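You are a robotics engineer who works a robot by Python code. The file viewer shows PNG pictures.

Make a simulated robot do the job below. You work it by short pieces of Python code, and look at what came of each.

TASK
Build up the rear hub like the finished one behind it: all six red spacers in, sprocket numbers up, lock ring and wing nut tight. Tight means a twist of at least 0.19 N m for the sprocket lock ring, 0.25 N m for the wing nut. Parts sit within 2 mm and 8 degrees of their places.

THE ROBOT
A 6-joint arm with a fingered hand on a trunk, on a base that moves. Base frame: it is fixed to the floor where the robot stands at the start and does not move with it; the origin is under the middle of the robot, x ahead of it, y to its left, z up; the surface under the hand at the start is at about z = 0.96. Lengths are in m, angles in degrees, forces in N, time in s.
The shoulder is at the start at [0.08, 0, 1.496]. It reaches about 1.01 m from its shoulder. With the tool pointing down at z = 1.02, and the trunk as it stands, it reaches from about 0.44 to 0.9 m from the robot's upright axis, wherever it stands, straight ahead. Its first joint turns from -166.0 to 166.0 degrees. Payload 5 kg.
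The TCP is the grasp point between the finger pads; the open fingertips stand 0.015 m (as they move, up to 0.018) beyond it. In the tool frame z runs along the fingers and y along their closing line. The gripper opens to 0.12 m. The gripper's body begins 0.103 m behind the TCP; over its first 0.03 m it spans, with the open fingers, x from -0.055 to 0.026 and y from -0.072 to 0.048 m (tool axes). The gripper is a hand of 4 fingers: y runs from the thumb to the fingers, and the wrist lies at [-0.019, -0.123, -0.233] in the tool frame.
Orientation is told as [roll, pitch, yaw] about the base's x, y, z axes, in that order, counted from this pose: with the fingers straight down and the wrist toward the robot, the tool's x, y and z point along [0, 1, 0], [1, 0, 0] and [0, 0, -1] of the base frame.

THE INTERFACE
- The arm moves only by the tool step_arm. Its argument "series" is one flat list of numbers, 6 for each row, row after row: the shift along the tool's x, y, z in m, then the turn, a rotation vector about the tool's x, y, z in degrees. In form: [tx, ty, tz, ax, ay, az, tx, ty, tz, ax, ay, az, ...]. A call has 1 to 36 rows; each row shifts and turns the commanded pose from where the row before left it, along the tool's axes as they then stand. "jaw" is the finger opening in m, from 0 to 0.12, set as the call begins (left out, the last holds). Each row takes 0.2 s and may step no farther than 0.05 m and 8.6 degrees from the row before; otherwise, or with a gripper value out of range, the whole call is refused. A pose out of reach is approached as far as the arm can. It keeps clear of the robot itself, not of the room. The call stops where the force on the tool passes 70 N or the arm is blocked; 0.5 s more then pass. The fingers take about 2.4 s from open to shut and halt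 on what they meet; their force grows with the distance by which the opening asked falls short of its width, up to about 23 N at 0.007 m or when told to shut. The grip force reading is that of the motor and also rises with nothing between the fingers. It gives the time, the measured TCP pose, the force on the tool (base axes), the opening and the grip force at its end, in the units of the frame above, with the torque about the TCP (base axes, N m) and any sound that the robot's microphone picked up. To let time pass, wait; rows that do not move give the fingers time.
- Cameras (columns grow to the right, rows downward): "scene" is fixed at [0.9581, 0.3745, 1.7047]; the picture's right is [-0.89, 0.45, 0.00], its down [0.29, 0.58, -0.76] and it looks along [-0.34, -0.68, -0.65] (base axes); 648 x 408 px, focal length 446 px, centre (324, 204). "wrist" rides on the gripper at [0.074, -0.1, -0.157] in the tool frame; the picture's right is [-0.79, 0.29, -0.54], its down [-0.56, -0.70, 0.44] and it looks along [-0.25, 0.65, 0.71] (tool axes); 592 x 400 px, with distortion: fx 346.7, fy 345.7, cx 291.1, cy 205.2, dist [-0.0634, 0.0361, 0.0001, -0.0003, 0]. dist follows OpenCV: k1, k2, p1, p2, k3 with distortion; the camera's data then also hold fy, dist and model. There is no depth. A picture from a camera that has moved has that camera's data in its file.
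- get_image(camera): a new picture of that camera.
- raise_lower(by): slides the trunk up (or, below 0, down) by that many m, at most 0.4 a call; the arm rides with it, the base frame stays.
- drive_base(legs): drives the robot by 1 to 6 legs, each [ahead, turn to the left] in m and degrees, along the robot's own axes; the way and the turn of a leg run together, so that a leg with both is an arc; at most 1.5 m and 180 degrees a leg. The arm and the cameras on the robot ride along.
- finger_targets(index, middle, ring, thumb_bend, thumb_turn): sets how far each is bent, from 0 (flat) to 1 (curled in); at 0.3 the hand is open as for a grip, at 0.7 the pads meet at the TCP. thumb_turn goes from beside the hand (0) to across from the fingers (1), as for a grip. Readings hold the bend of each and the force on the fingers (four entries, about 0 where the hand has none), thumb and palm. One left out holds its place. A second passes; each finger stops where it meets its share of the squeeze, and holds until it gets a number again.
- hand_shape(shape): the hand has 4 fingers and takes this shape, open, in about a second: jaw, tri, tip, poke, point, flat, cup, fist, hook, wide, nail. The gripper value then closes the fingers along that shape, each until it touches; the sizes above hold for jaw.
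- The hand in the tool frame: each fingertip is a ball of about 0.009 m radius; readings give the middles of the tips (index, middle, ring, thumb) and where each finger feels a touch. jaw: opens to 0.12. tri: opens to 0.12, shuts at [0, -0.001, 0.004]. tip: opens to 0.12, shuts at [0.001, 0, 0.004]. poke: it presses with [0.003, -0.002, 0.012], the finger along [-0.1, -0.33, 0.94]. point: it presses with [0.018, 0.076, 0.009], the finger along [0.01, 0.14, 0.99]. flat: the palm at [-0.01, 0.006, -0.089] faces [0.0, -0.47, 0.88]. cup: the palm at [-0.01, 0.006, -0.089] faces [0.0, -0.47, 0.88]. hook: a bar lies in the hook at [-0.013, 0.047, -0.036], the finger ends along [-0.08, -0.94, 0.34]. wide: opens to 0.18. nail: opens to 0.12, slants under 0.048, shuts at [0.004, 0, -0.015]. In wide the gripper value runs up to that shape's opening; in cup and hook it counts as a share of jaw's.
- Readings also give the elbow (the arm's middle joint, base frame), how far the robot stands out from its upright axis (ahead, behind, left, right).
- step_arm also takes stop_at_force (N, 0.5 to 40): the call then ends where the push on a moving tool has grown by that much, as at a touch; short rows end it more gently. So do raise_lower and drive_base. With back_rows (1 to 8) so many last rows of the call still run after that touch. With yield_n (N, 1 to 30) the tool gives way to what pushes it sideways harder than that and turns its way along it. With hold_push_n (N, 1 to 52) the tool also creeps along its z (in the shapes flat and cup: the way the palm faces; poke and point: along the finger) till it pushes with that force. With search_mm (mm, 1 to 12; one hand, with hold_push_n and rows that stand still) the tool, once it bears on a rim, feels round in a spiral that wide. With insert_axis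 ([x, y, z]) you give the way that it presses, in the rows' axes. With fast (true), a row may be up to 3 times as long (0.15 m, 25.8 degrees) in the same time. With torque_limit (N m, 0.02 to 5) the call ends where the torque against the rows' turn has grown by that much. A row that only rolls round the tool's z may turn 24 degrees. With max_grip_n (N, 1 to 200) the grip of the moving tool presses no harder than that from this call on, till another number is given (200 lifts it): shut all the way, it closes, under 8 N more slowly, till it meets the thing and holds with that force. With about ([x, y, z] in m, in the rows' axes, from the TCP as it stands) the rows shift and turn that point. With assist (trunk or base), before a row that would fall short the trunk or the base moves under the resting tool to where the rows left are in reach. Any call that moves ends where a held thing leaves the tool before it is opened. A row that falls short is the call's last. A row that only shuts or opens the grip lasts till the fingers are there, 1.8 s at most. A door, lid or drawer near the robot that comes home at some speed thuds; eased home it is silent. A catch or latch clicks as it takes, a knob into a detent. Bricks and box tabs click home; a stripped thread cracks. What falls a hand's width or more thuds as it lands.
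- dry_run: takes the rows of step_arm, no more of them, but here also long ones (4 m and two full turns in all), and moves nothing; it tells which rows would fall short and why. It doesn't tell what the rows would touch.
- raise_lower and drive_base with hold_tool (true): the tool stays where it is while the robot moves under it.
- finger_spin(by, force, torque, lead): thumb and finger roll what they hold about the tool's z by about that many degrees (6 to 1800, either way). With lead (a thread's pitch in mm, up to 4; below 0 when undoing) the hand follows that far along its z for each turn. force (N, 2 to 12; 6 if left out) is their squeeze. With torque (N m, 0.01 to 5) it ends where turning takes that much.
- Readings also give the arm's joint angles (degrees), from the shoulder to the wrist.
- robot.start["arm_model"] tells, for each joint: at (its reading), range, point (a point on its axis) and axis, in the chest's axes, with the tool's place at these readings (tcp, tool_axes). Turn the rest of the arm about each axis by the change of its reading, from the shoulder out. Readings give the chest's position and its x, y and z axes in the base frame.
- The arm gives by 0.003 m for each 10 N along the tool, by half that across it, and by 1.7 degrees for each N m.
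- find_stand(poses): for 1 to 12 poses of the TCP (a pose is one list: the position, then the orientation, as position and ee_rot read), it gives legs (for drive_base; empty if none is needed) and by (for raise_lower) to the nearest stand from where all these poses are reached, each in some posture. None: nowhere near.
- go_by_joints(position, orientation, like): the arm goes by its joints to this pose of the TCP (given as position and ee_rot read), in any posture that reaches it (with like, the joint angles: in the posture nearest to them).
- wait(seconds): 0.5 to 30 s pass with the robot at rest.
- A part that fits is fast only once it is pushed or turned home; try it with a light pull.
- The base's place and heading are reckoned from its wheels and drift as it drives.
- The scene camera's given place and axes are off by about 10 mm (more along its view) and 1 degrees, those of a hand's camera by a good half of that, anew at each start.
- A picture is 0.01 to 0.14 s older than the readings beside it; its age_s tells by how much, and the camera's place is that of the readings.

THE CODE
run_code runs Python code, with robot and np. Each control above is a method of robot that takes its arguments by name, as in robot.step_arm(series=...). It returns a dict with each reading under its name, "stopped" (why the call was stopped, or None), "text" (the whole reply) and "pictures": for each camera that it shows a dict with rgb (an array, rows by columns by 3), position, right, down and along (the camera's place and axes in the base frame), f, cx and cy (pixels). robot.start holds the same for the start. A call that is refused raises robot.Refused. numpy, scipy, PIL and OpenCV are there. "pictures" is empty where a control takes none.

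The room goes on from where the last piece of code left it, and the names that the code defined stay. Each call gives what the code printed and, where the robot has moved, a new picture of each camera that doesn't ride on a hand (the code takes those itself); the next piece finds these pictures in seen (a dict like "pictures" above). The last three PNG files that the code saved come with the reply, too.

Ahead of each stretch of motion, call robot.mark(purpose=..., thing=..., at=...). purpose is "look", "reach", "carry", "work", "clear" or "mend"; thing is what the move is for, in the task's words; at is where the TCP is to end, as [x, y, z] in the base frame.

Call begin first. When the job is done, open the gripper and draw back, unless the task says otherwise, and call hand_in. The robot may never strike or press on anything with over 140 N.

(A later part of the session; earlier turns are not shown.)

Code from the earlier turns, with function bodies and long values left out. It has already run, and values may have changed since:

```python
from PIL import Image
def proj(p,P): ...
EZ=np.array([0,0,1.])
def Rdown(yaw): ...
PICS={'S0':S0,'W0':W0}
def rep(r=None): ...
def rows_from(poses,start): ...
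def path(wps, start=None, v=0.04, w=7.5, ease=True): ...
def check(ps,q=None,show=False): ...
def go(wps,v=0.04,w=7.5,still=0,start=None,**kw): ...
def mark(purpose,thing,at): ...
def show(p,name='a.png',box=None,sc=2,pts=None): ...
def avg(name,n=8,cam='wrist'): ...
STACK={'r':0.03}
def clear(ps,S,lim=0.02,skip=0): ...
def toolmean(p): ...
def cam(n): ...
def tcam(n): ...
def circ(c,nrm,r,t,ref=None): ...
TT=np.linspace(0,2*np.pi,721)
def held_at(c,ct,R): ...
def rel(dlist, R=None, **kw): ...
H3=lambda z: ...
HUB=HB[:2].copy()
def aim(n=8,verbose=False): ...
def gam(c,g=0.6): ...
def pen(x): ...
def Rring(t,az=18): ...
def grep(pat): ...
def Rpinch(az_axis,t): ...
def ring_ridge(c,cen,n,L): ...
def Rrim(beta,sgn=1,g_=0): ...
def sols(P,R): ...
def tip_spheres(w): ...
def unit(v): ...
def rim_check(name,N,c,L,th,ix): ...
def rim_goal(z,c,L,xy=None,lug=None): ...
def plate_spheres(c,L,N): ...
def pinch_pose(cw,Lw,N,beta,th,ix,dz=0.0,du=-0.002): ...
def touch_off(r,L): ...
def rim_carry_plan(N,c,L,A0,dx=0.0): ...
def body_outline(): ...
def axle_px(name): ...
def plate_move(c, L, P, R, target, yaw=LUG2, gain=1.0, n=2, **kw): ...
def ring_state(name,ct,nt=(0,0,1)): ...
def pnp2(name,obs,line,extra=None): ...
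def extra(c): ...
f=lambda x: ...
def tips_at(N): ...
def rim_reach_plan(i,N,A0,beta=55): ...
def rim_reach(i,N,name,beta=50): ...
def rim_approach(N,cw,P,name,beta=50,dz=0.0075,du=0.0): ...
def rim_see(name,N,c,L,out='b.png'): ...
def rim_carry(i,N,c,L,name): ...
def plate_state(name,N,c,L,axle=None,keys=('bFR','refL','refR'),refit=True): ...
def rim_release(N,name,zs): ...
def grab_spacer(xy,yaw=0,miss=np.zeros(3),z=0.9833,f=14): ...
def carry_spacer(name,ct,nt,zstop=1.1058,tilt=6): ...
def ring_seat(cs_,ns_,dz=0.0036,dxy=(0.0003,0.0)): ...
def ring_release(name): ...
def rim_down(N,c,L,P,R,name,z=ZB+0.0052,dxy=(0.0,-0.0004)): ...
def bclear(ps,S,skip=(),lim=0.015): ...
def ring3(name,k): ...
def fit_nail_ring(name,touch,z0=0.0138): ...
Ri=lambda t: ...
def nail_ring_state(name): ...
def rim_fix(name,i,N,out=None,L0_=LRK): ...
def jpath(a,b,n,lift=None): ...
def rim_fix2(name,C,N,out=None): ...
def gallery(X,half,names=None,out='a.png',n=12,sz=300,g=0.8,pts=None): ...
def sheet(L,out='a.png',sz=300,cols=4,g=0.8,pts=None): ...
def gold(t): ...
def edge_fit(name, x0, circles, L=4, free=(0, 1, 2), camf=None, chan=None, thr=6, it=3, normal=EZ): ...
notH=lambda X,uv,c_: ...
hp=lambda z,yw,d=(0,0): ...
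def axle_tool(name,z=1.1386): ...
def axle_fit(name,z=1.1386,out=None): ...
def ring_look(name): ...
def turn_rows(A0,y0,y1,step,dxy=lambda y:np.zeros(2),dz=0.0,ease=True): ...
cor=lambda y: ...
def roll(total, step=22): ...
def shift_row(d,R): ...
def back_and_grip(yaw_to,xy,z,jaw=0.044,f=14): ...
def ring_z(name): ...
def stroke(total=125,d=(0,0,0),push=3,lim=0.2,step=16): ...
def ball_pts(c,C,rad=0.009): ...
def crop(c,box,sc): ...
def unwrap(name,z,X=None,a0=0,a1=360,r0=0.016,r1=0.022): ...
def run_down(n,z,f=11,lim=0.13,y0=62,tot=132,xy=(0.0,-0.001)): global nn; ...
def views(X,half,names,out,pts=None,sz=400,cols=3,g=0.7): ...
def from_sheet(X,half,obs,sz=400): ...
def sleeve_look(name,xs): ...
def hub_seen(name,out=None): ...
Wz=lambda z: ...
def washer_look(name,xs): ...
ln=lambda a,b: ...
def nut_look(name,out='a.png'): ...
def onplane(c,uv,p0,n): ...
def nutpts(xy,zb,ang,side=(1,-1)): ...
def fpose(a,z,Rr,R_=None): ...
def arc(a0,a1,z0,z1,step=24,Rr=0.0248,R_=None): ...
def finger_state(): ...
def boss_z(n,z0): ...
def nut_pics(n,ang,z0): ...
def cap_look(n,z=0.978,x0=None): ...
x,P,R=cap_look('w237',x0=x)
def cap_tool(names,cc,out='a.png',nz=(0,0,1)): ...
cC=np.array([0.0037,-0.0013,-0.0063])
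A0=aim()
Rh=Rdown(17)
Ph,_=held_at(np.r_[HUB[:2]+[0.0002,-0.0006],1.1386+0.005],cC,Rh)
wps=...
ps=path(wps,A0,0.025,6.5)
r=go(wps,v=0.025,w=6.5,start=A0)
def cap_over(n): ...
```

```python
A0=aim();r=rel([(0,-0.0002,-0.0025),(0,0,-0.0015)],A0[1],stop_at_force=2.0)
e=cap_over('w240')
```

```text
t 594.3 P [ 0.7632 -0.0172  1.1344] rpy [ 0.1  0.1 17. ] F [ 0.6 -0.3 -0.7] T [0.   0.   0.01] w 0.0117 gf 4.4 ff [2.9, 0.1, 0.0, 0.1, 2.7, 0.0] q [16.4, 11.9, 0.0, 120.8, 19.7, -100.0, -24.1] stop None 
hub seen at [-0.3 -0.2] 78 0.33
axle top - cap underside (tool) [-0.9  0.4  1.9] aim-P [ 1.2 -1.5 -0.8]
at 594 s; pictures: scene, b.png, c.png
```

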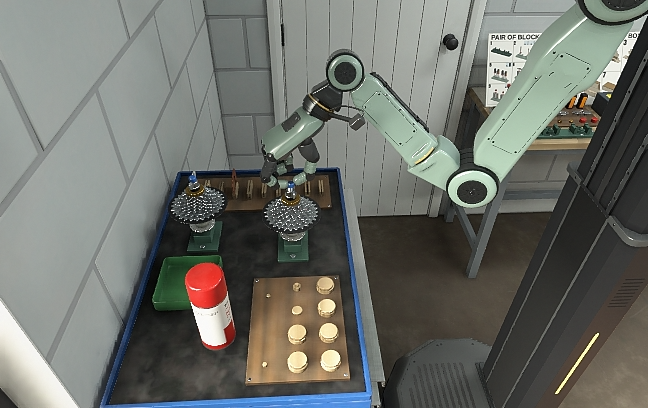

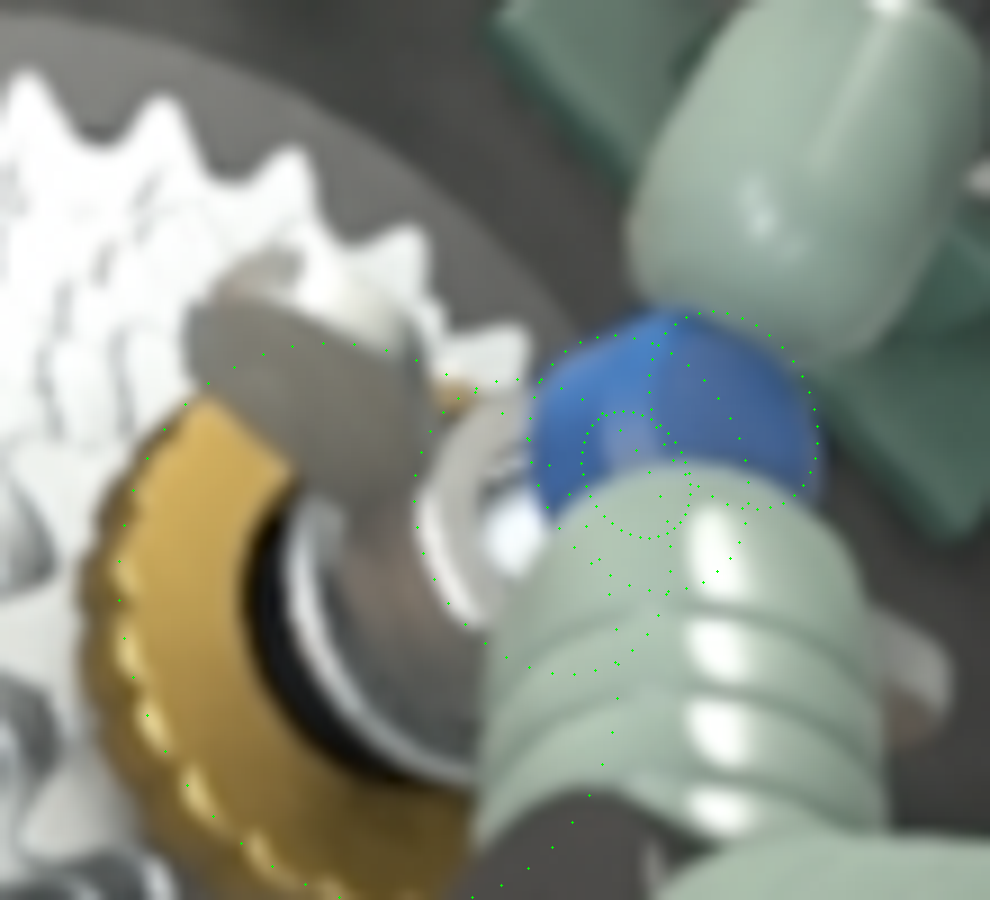

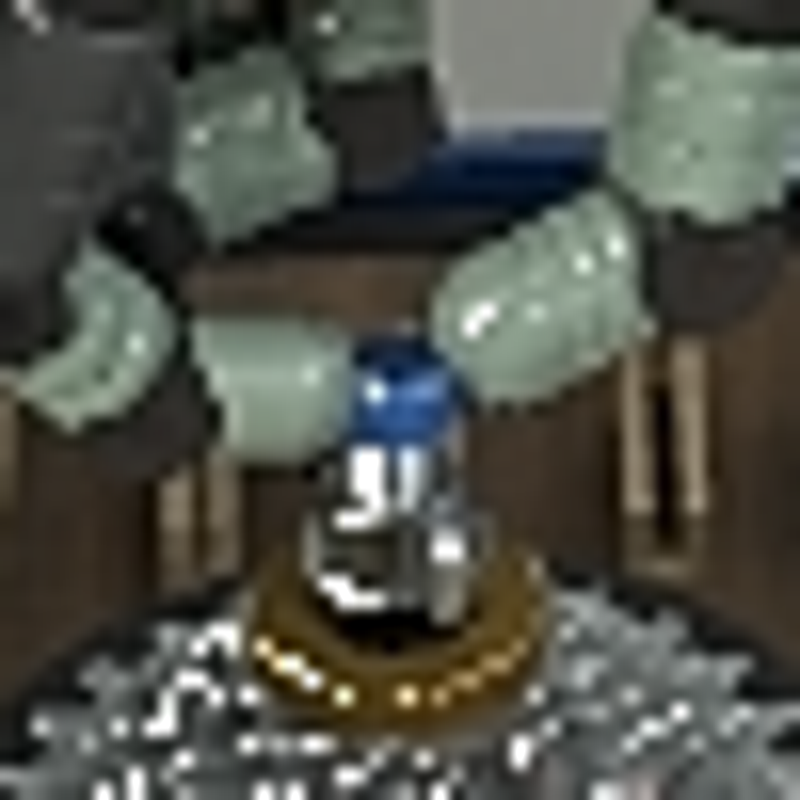

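```python
A0=aim();r=rel([(-0.0002,0.0002,-0.0015),(0,0,-0.0015),(0,0,-0.002),(0,0,-0.002),(0,0,-0.002),(0,0,-0.0015),(0,0,0)],A0[1],stop_at_force=2.5);print(r.get('touch'),r['fingertips'])
e=cap_over('w241')
```

```text
t 596.2 P [ 0.7629 -0.0174  1.1241] rpy [ 0.1  0.1 16.9] F [ 1.1 -0.4  1.5] T [-0.012  0.027  0.02 ] w 0.0117 gf 5.0 ff [3.8, 0.1, 0.0, 0.1, 3.1, 0.0] q [16.5, 11.2, 0.0, 119.9, 19.6, -98.5, -24.7] stop stopped in row 7: the force on the tool changed by as much as was asked; the commanded pose now lies on the row's line, as far along as the tool got 
[[0.0043, 0.0062, -0.0132], None, None, [0.0039, -0.009, -0.0139]] [[0.0046, 0.0137, -0.0151], [-0.0108, -0.0034, -0.0673], [-0.0332, -0.0061, -0.0763], [0.0034, -0.0168, -0.017]]
hub seen at [ 0.  -0.2] 65 0.39
axle top - cap underside (tool) [-0.1  0.3 -7.8] aim-P [-0.1 -0.1  0.1]
at 596 s; pictures: scene, b.png, c.png
```

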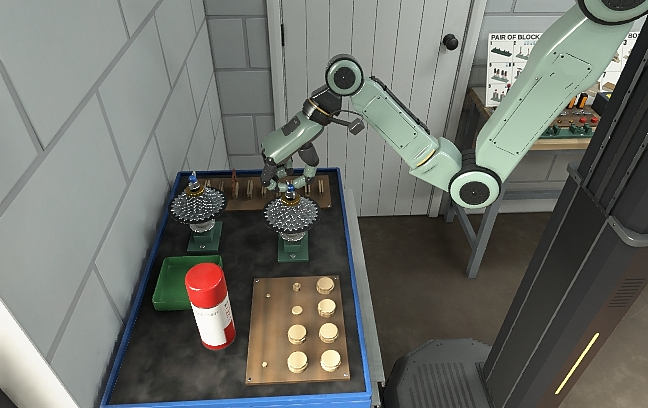

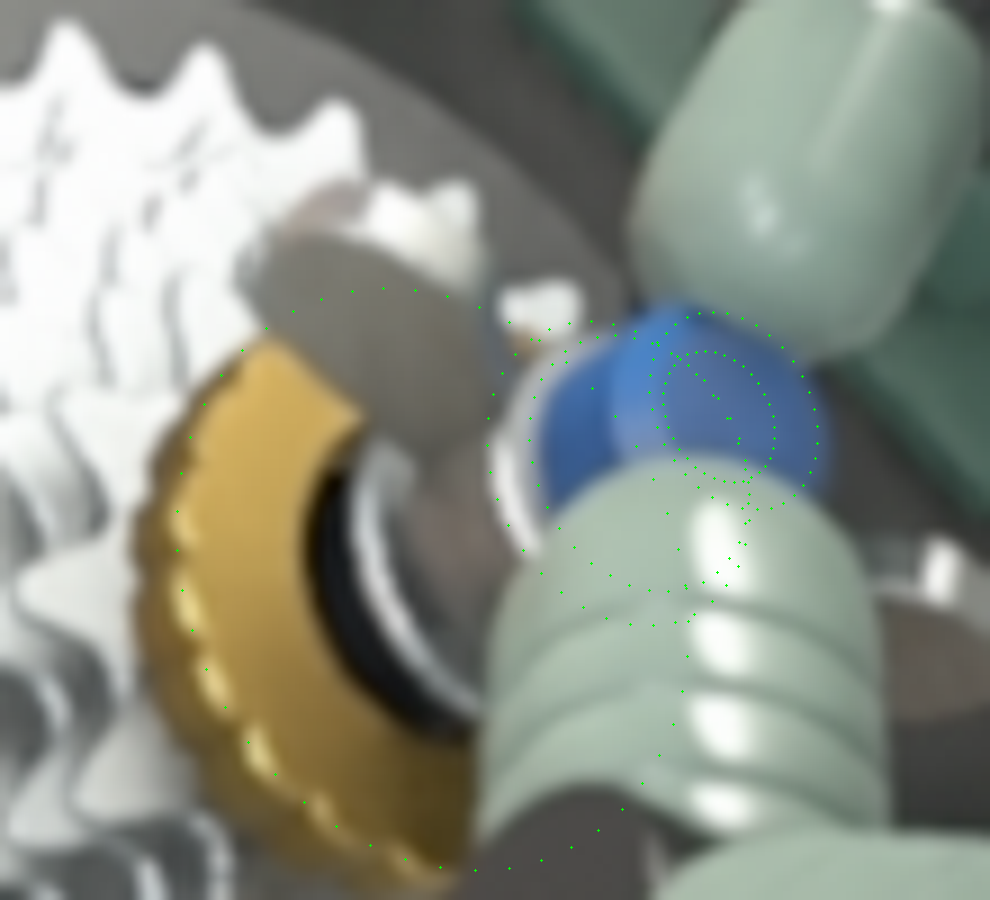

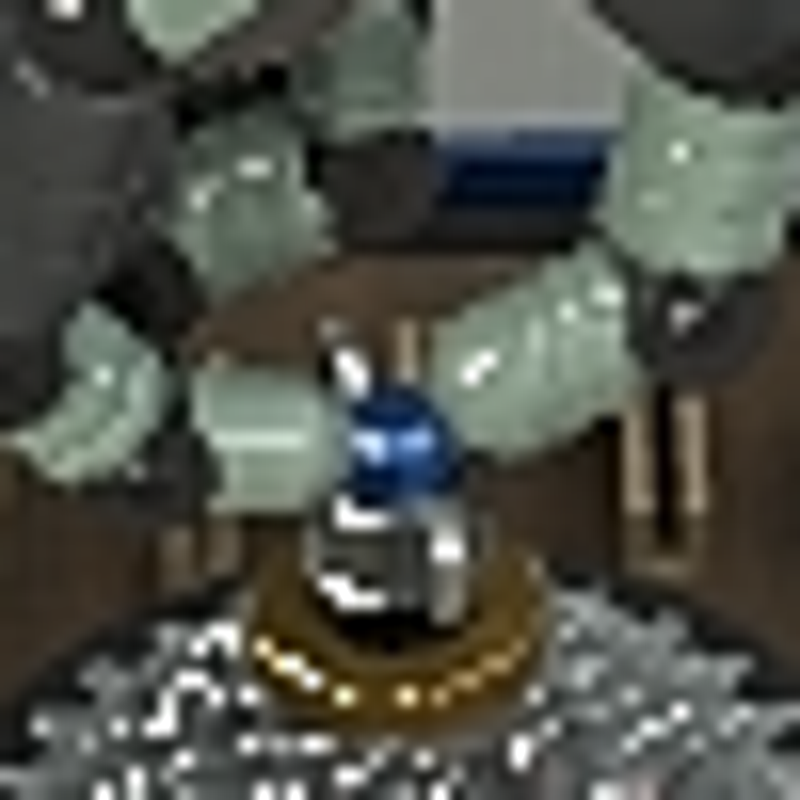

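```python
def blue_mask(c):
    I=c['rgb'].astype(float);return (I[...,2]-I[...,0])/(I.sum(2)/3+20)
ims=[]
for n in ('w220','w221','w222','w223'):
    c=cam(n);x0=np.r_[0.972,-0.053,1.108];u=proj(c,x0)[0]
    # rough centre from the gold ring
    I=c['rgb'].astype(float);G=(I[...,0]-I[...,2]>45)&(I[...,1]>I[...,2]+25);ys,xs=np.nonzero(G);k=np.hypot(xs-u[0],ys-u[1])<35
    print(n,u.round(0),k.sum())
    if k.sum()<50: continue
    xm,kk,m=edge_fit(n,x0,[(0,0.0195,None)],L=4,free=(0,1),chan=(1,0,-1),thr=4);print(xm,kk,m)
    u=proj(c,xm+[0,0,0.015])[0].astype(int)
    pts=np.r_[circ(xm,EZ,0.0195,TT[::15]),circ(np.r_[xm[:2],1.1186],EZ,0.012,TT[::20]),circ(np.r_[xm[:2],1.1285],EZ,0.0096,TT[::20]),circ(np.r_[xm[:2],1.131],EZ,0.008,TT[::20]),circ(np.r_[xm[:2],1.1375],EZ,0.008,TT[::20]),circ(np.r_[xm[:2],1.1405],EZ,0.006,TT[::20])]
    show(gam(c,0.8),'t.png',(u[0]-26,u[1]-28,u[0]+26,u[1]+28),14,pts=pts);ims.append(np.array(Image.open('t.png')))
Image.fromarray(np.hstack(ims[:2])).save('a.png');Image.fromarray(np.hstack(ims[2:])).save('b.png')
```

```text
w220 [246.  78.] 392
[ 0.9701 -0.0533  1.108 ] 69 0.1905807907904657
w221 [237.  32.] 508
[ 0.9705 -0.0535  1.108 ] 70 0.21042899531434406
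w222 [239.  32.] 505
[ 0.9727 -0.0539  1.108 ] 71 0.2667843122327072
w223 [251.  29.] 488
[ 0.972  -0.0541  1.108 ] 73 0.2192336091092364
at 596 s; pictures: t.png, a.png, b.png
```

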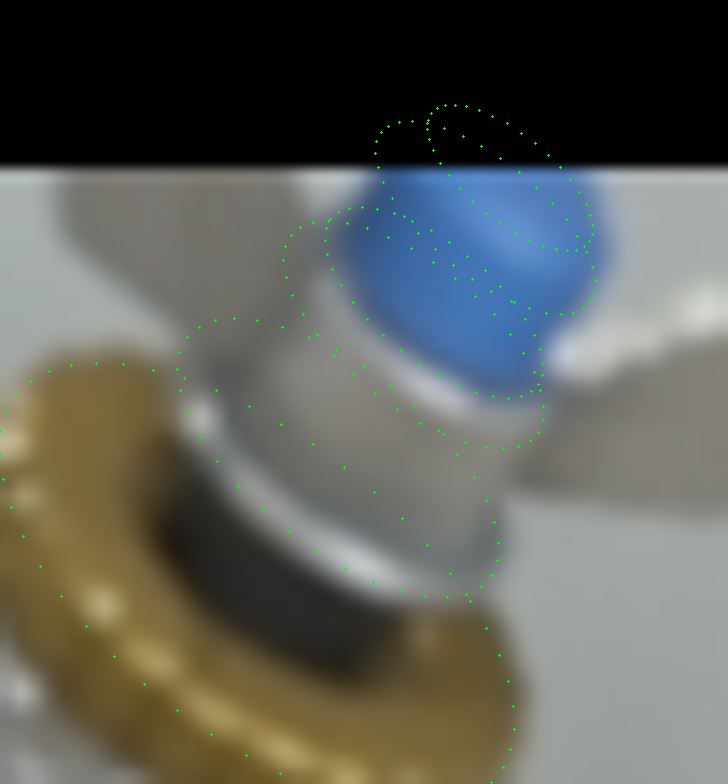

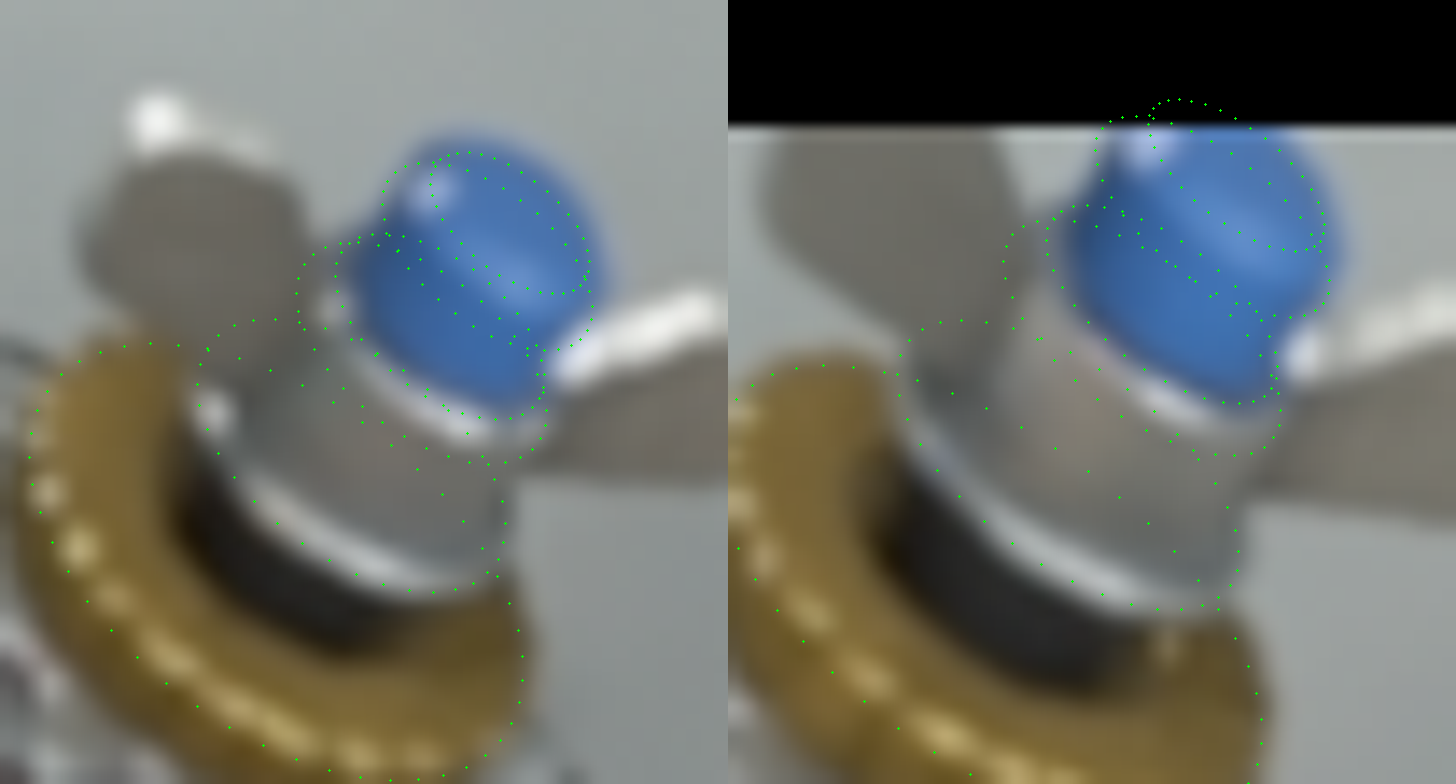

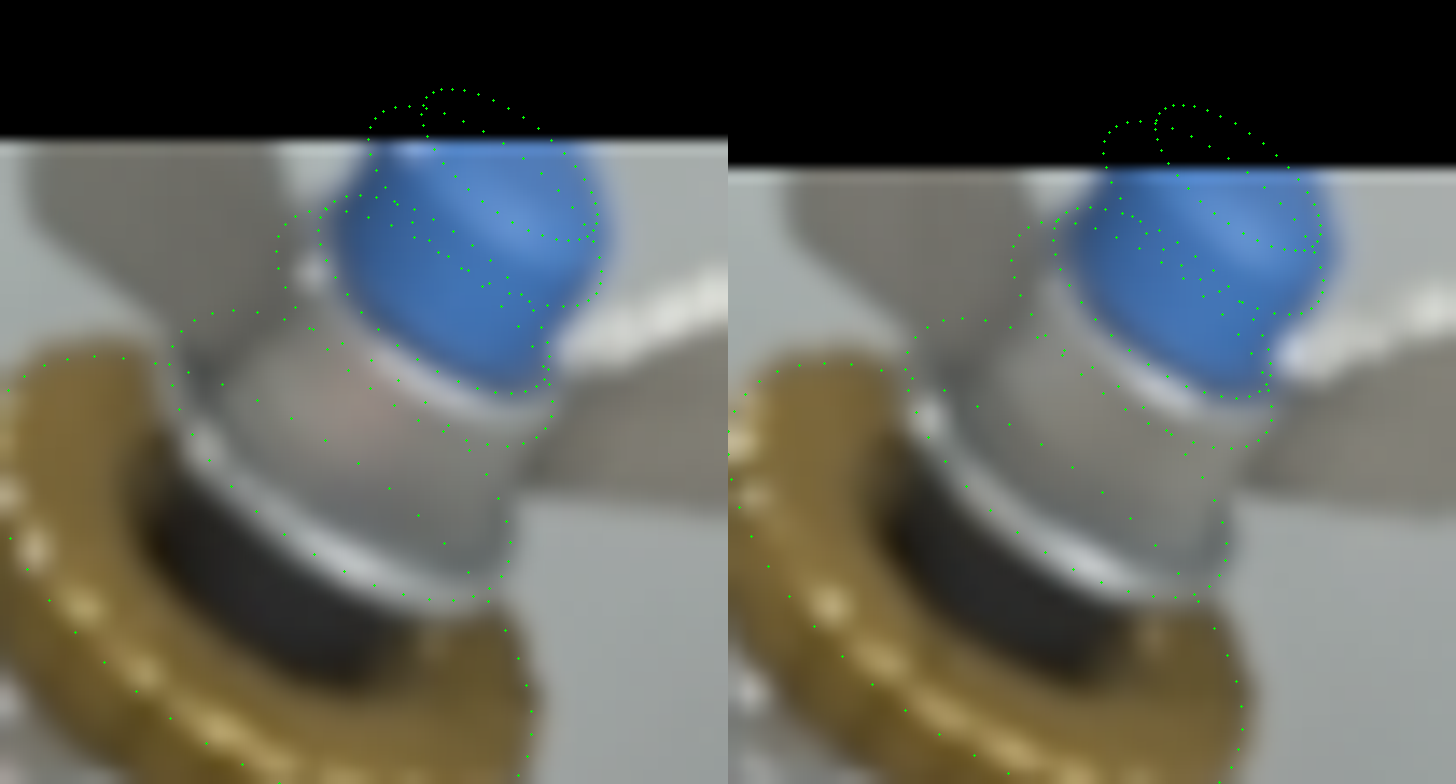

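```python
A0=aim();mark('work','blue cap',A0[0])
r=rep(robot.step_arm(series=[0.]*24,hold_push_n=4,max_grip_n=8));print(r.get('touch'),r['fingertips'],r.get('mean force'))
e=cap_over('w242')
```

```text
t 597.2 P [ 0.7631 -0.0173  1.1241] rpy [ 0.1  0.  16.9] F [ 0.  -0.1  3.7] T [-0.012  0.027 -0.06 ] w 0.0104 gf 7.7 ff [7.9, 0.0, 0.0, 0.1, 7.7, 0.0] q [16.5, 11.1, 0.0, 119.8, 19.6, -98.3, -24.7] stop None 
[[0.0042, 0.0057, -0.0125], None, None, [0.004, -0.0096, -0.0138]] [[0.0046, 0.0137, -0.0151], [-0.0109, -0.0012, -0.0685], [-0.033, -0.0059, -0.0781], [0.0034, -0.0164, -0.0173]] [0.75, -0.05, 3.4]
hub seen at [ 0.1 -0.1] 64 0.39
axle top - cap underside (tool) [-0.1  0.1 -7.8] aim-P [-0.2 -0.2 -1.1]
at 597 s; pictures: scene, b.png, c.png
```

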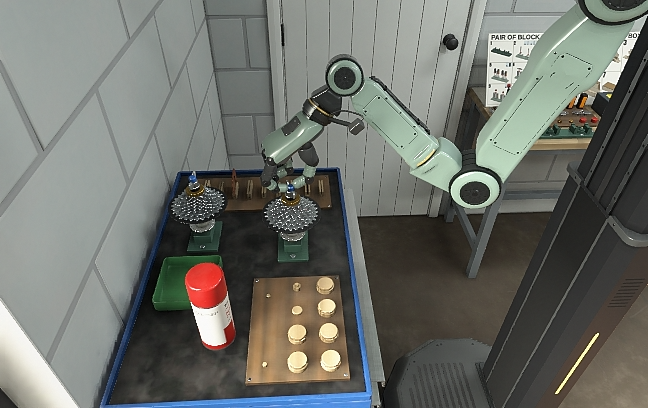

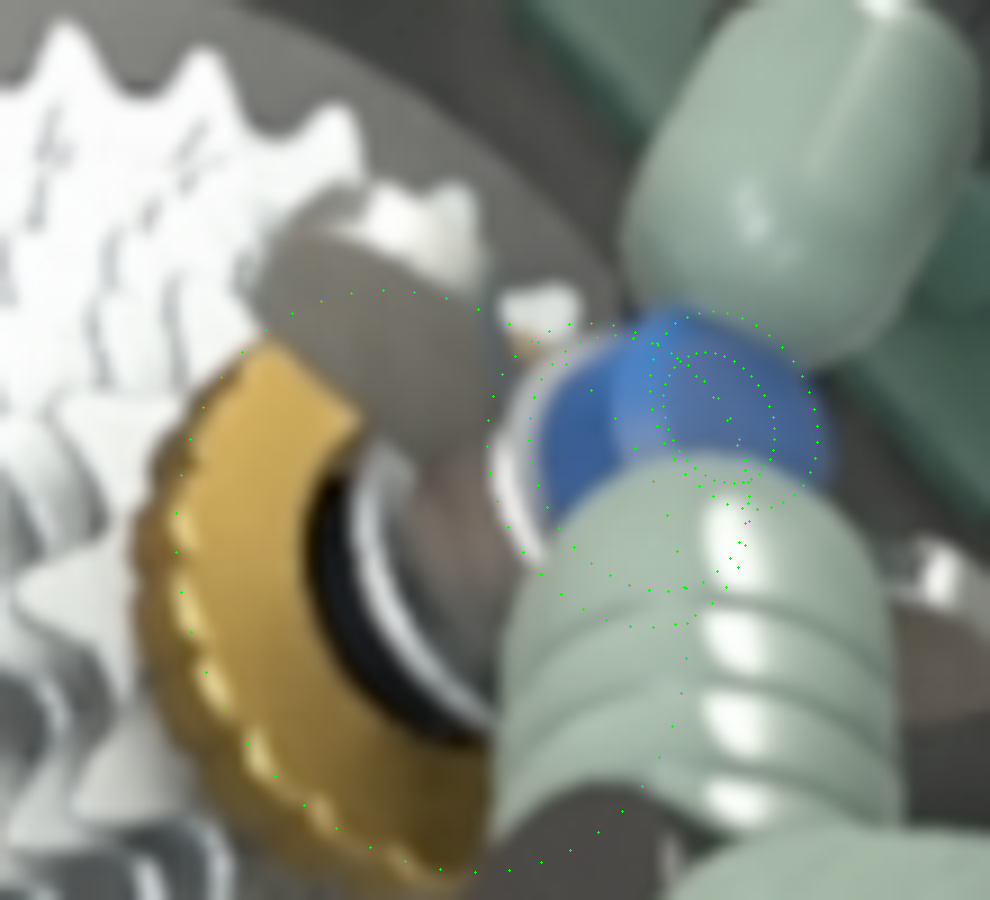

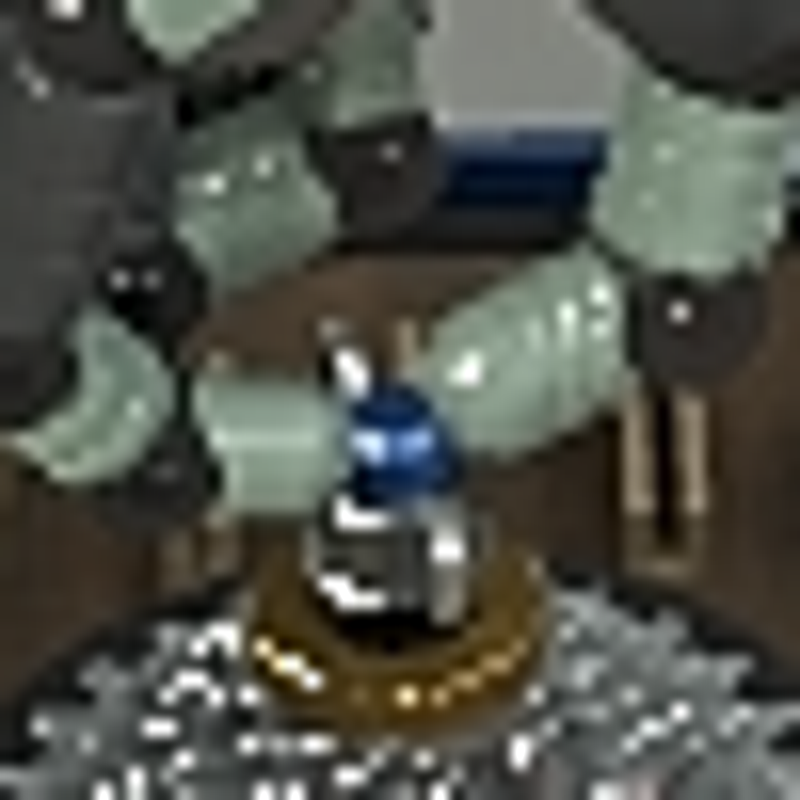

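```python
A0=aim();Pe=np.array([0.700,0.005,1.205])
wps=[(A0[0]+[0,0,0.015],A0[1]),(A0[0]+[-0.003,0,0.048],Rdown(13)),((0.735,-0.005,1.196),Rdown(0)),(Pe,Rdown(-15))]
ps=[A0,A0]+path(wps,A0,0.02,6);print(check(ps))
mark('clear','blue cap',Pe)
r=rep(robot.step_arm(series=rows_from(ps,A0),jaw=0.08))
avg('w243',8);c=cam('w243');show(gam(c,0.8),'a.png',sc=2)
avg('S243',8,'scene');show(cam('S243'),'b.png',(160,160,330,270),7)
hs=hub_seen('w243');u=proj(c,H3(1.12))[0].astype(int)
pts=np.r_[circ(hs,EZ,0.0195,TT[::15]),circ(np.r_[hs[:2],1.1186],EZ,0.012,TT[::20]),circ(np.r_[hs[:2],1.1285],EZ,0.0096,TT[::20]),circ(np.r_[hs[:2],1.131],EZ,0.008,TT[::20]),circ(np.r_[hs[:2],1.1405],EZ,0.006,TT[::20])]
show(gam(c,0.8),'c.png',(u[0]-45,u[1]-45,u[0]+45,u[1]+40),11,pts=pts)
```

```text
rows 11 margin [147.  76.   6. 144.   1. 147.] err 0.0 maxstep [2. 1. 4. 5. 3. 5.] end [   5.   10.  141.   -7. -114.    6.]
True
t 603.0 P [0.6999 0.0042 1.2048] rpy [  0.2   0.1 -15.1] F [ 0.5 -0.7  0.7] T [ 0.025 -0.033  0.01 ] w 0.078 gf 0.1 ff [0.1, 0.0, 0.0, 0.0, 0.1, 0.0] q [4.4, 9.7, 0.0, 141.0, -6.9, -114.0, 5.9] stop None 
hub seen at [ 0.3 -0.4] 125 0.42
at 603 s; pictures: scene, a.png, b.png, c.png
```

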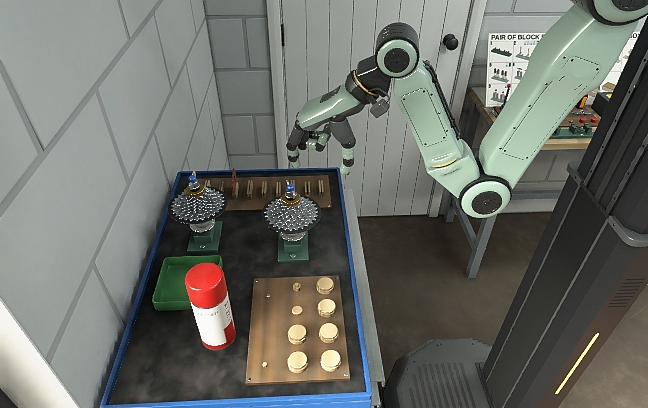

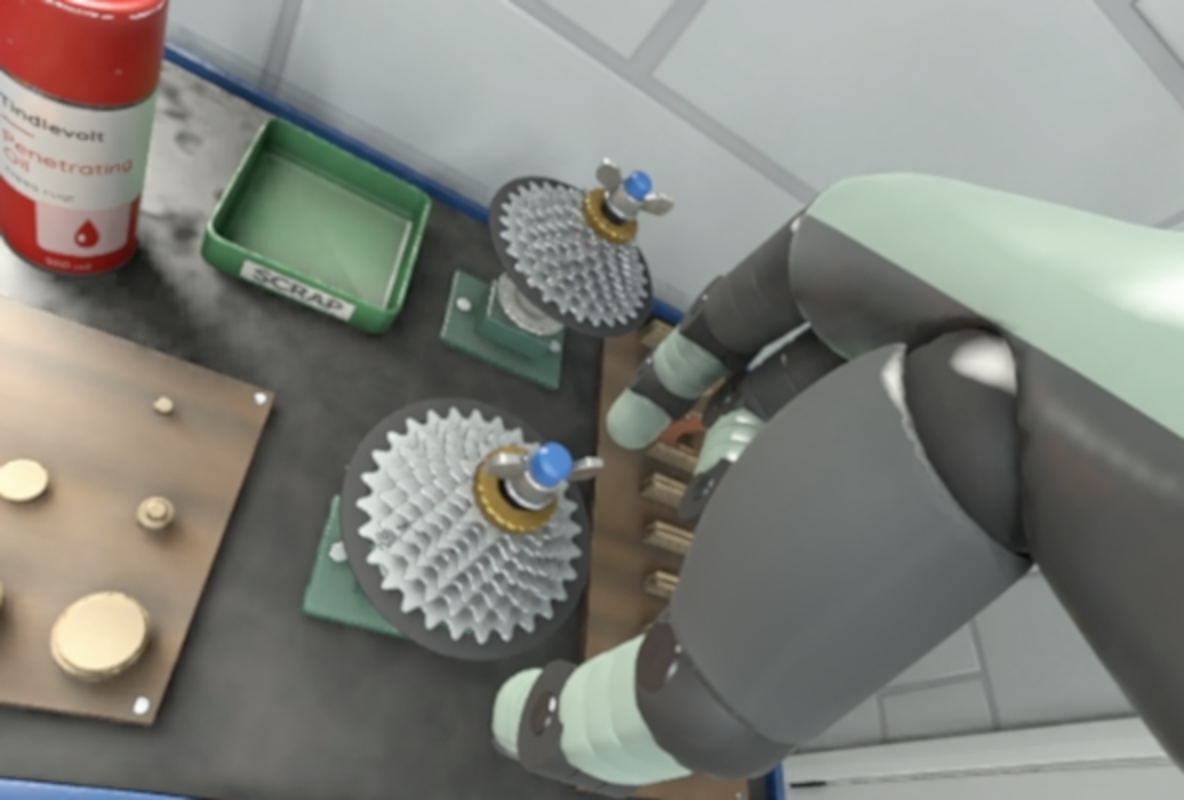

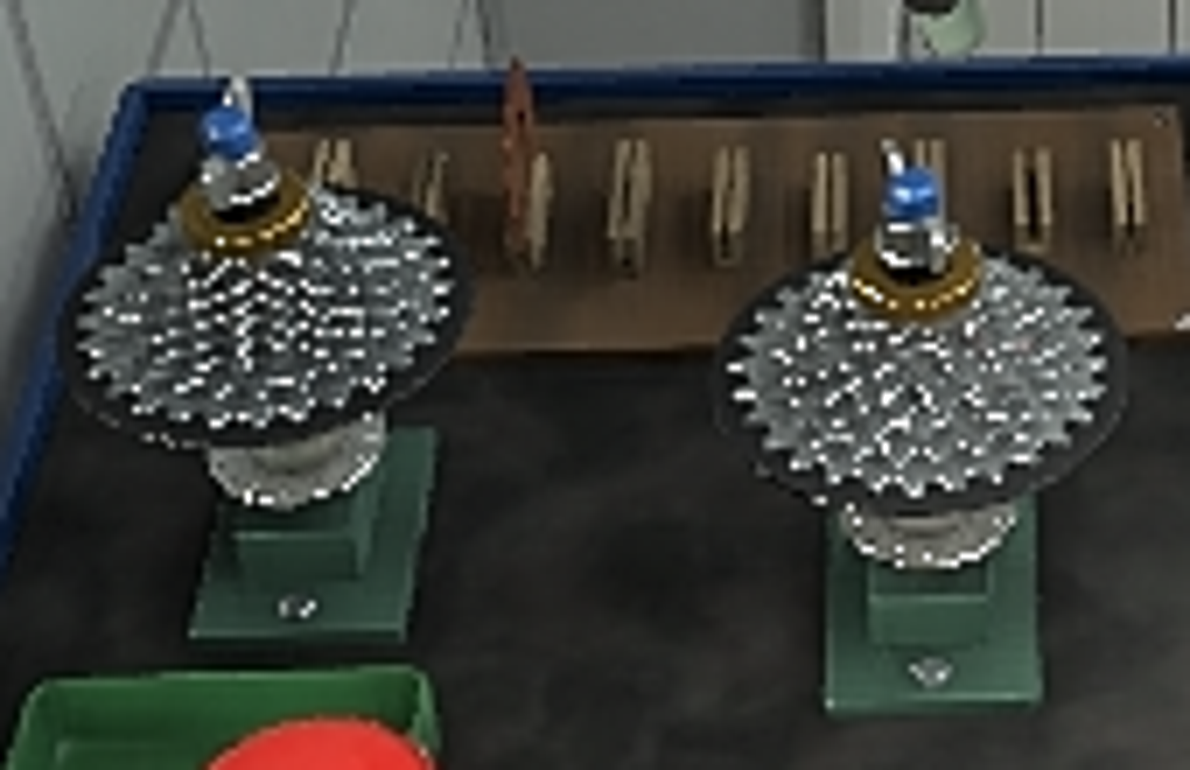

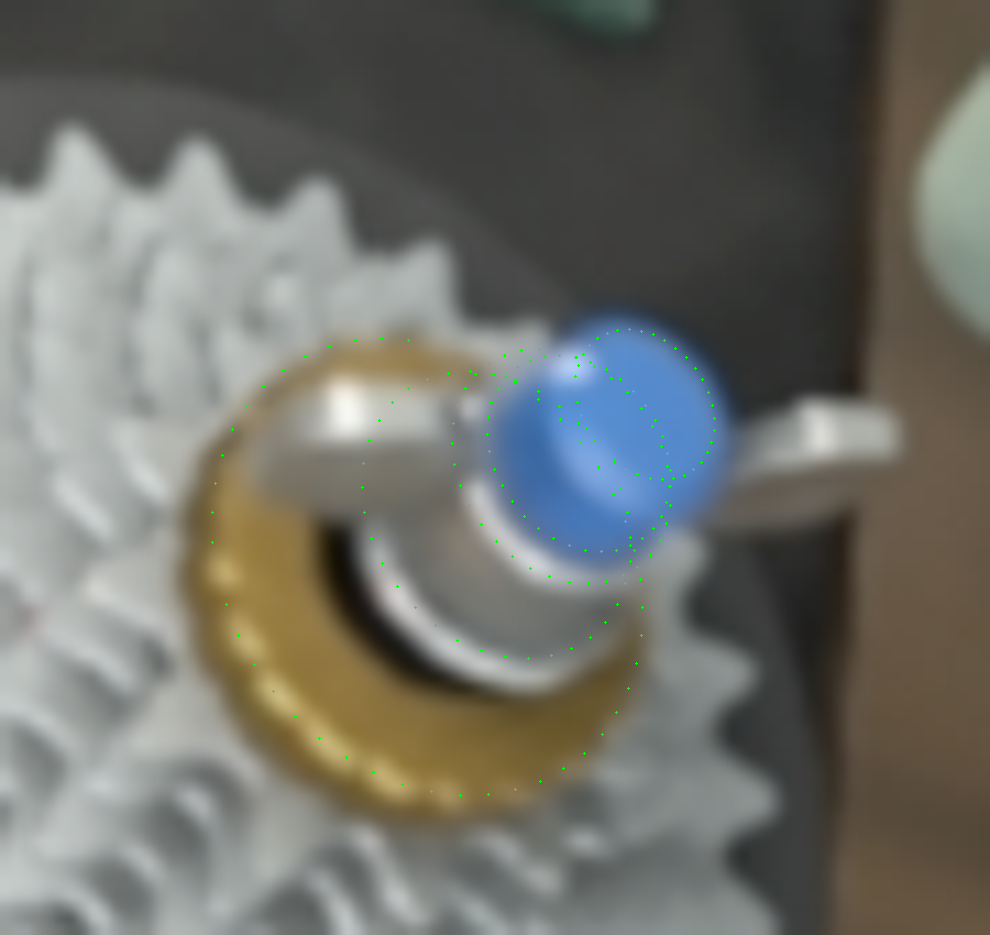

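```python
a=PICS['S1']['rgb'][160:408,100:390];b=PICS['S243']['rgb'][160:408,100:390]
Image.fromarray(np.hstack([a,b])).resize((1740,744),Image.BICUBIC).save('a.png')
c=cam('w243');xm,kk,m=edge_fit('w243',np.r_[0.972,-0.053,1.108],[(0,0.0195,None)],L=4,free=(0,1),chan=(1,0,-1),thr=4);print(xm,kk,m)
ims=[]
for x_ in (xm,hs):
    u=proj(c,x_)[0].astype(int);pts=np.concatenate([circ(np.r_[x_[:2],z_],EZ,r_,TT[::20]) for r_,z_ in STACK['discs'][:5]]+[circ(np.r_[x_[:2],1.1405],EZ,0.006,TT[::20])])
    s=55 if x_ is xm else 85
    show(gam(c,0.8),'t.png',(u[0]-s-15,u[1]-s+15,u[0]+s-15,u[1]+s+15),800/(2*s),pts=pts);ims.append(np.array(Image.open('t.png').resize((800,800))))
Image.fromarray(np.hstack(ims)).save('b.png')
```

```text
[ 0.9675 -0.0509  1.108 ] 72 0.32613571356958426
at 603 s; pictures: a.png, t.png, b.png
```

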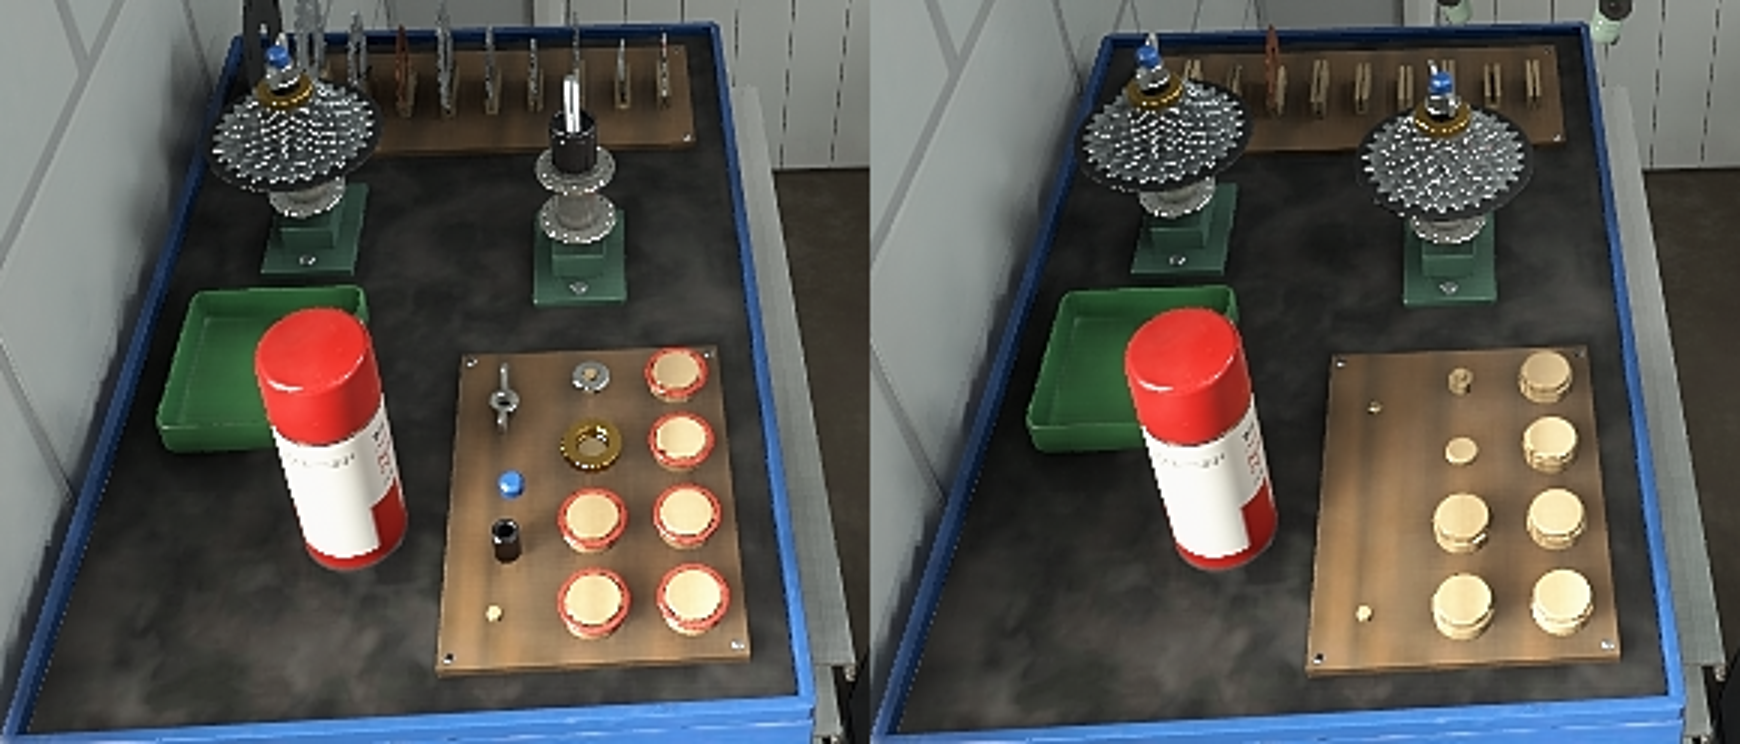

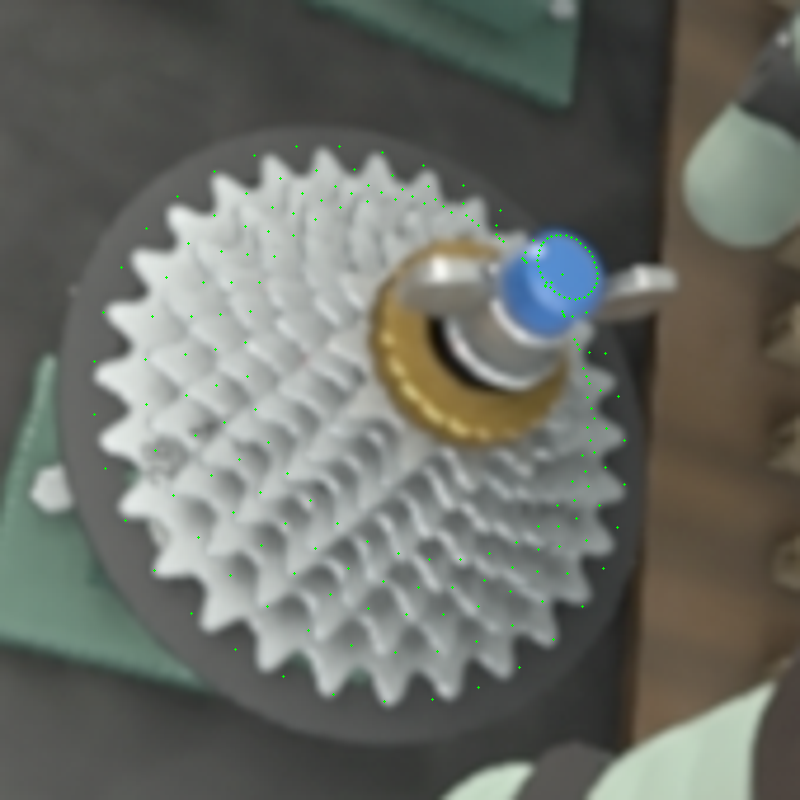

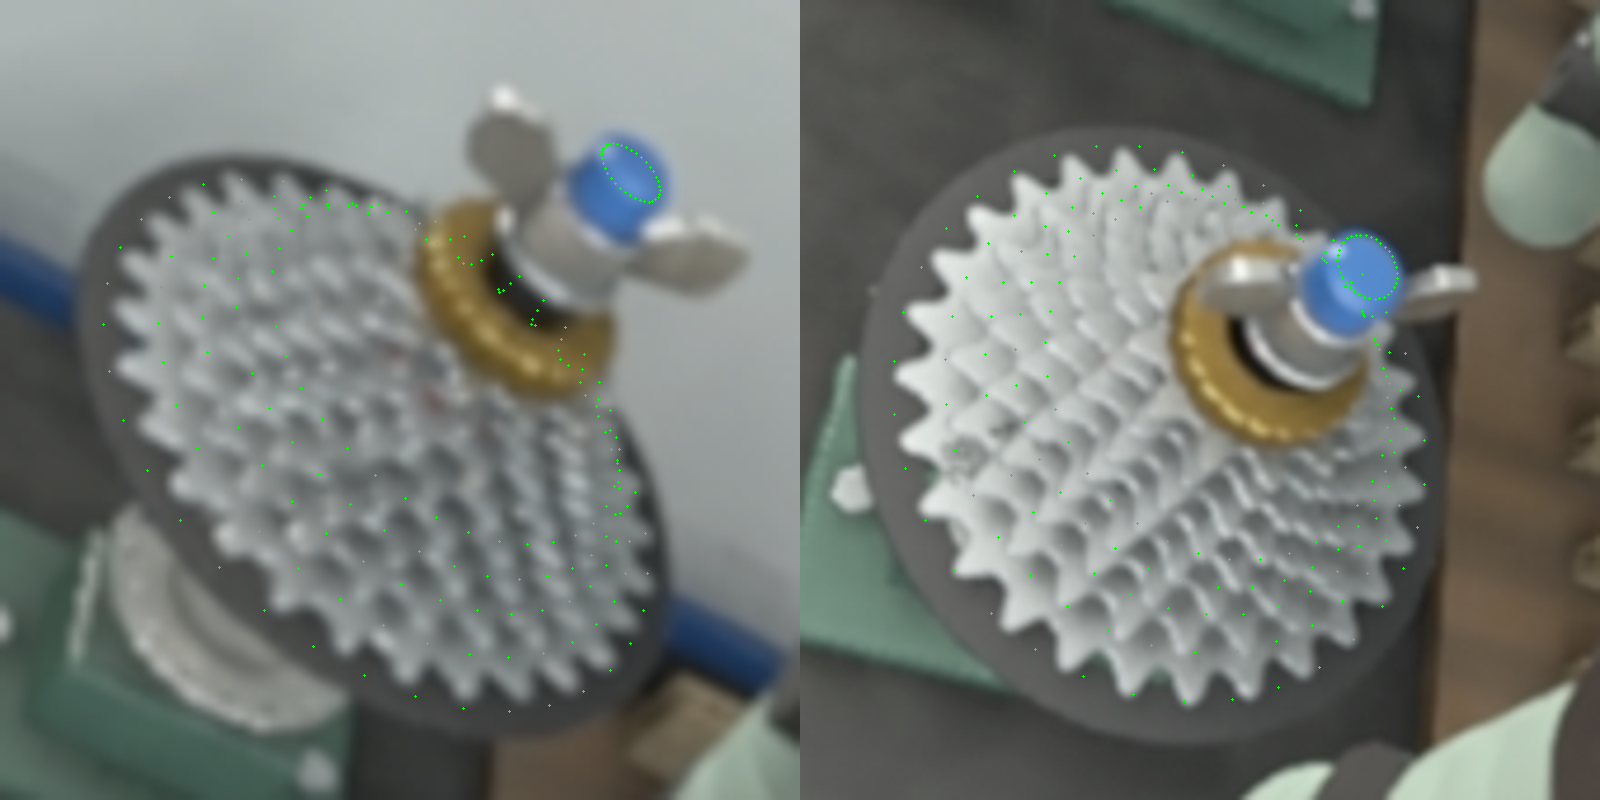

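Request:
hand_in()

```text
Handed in.
```

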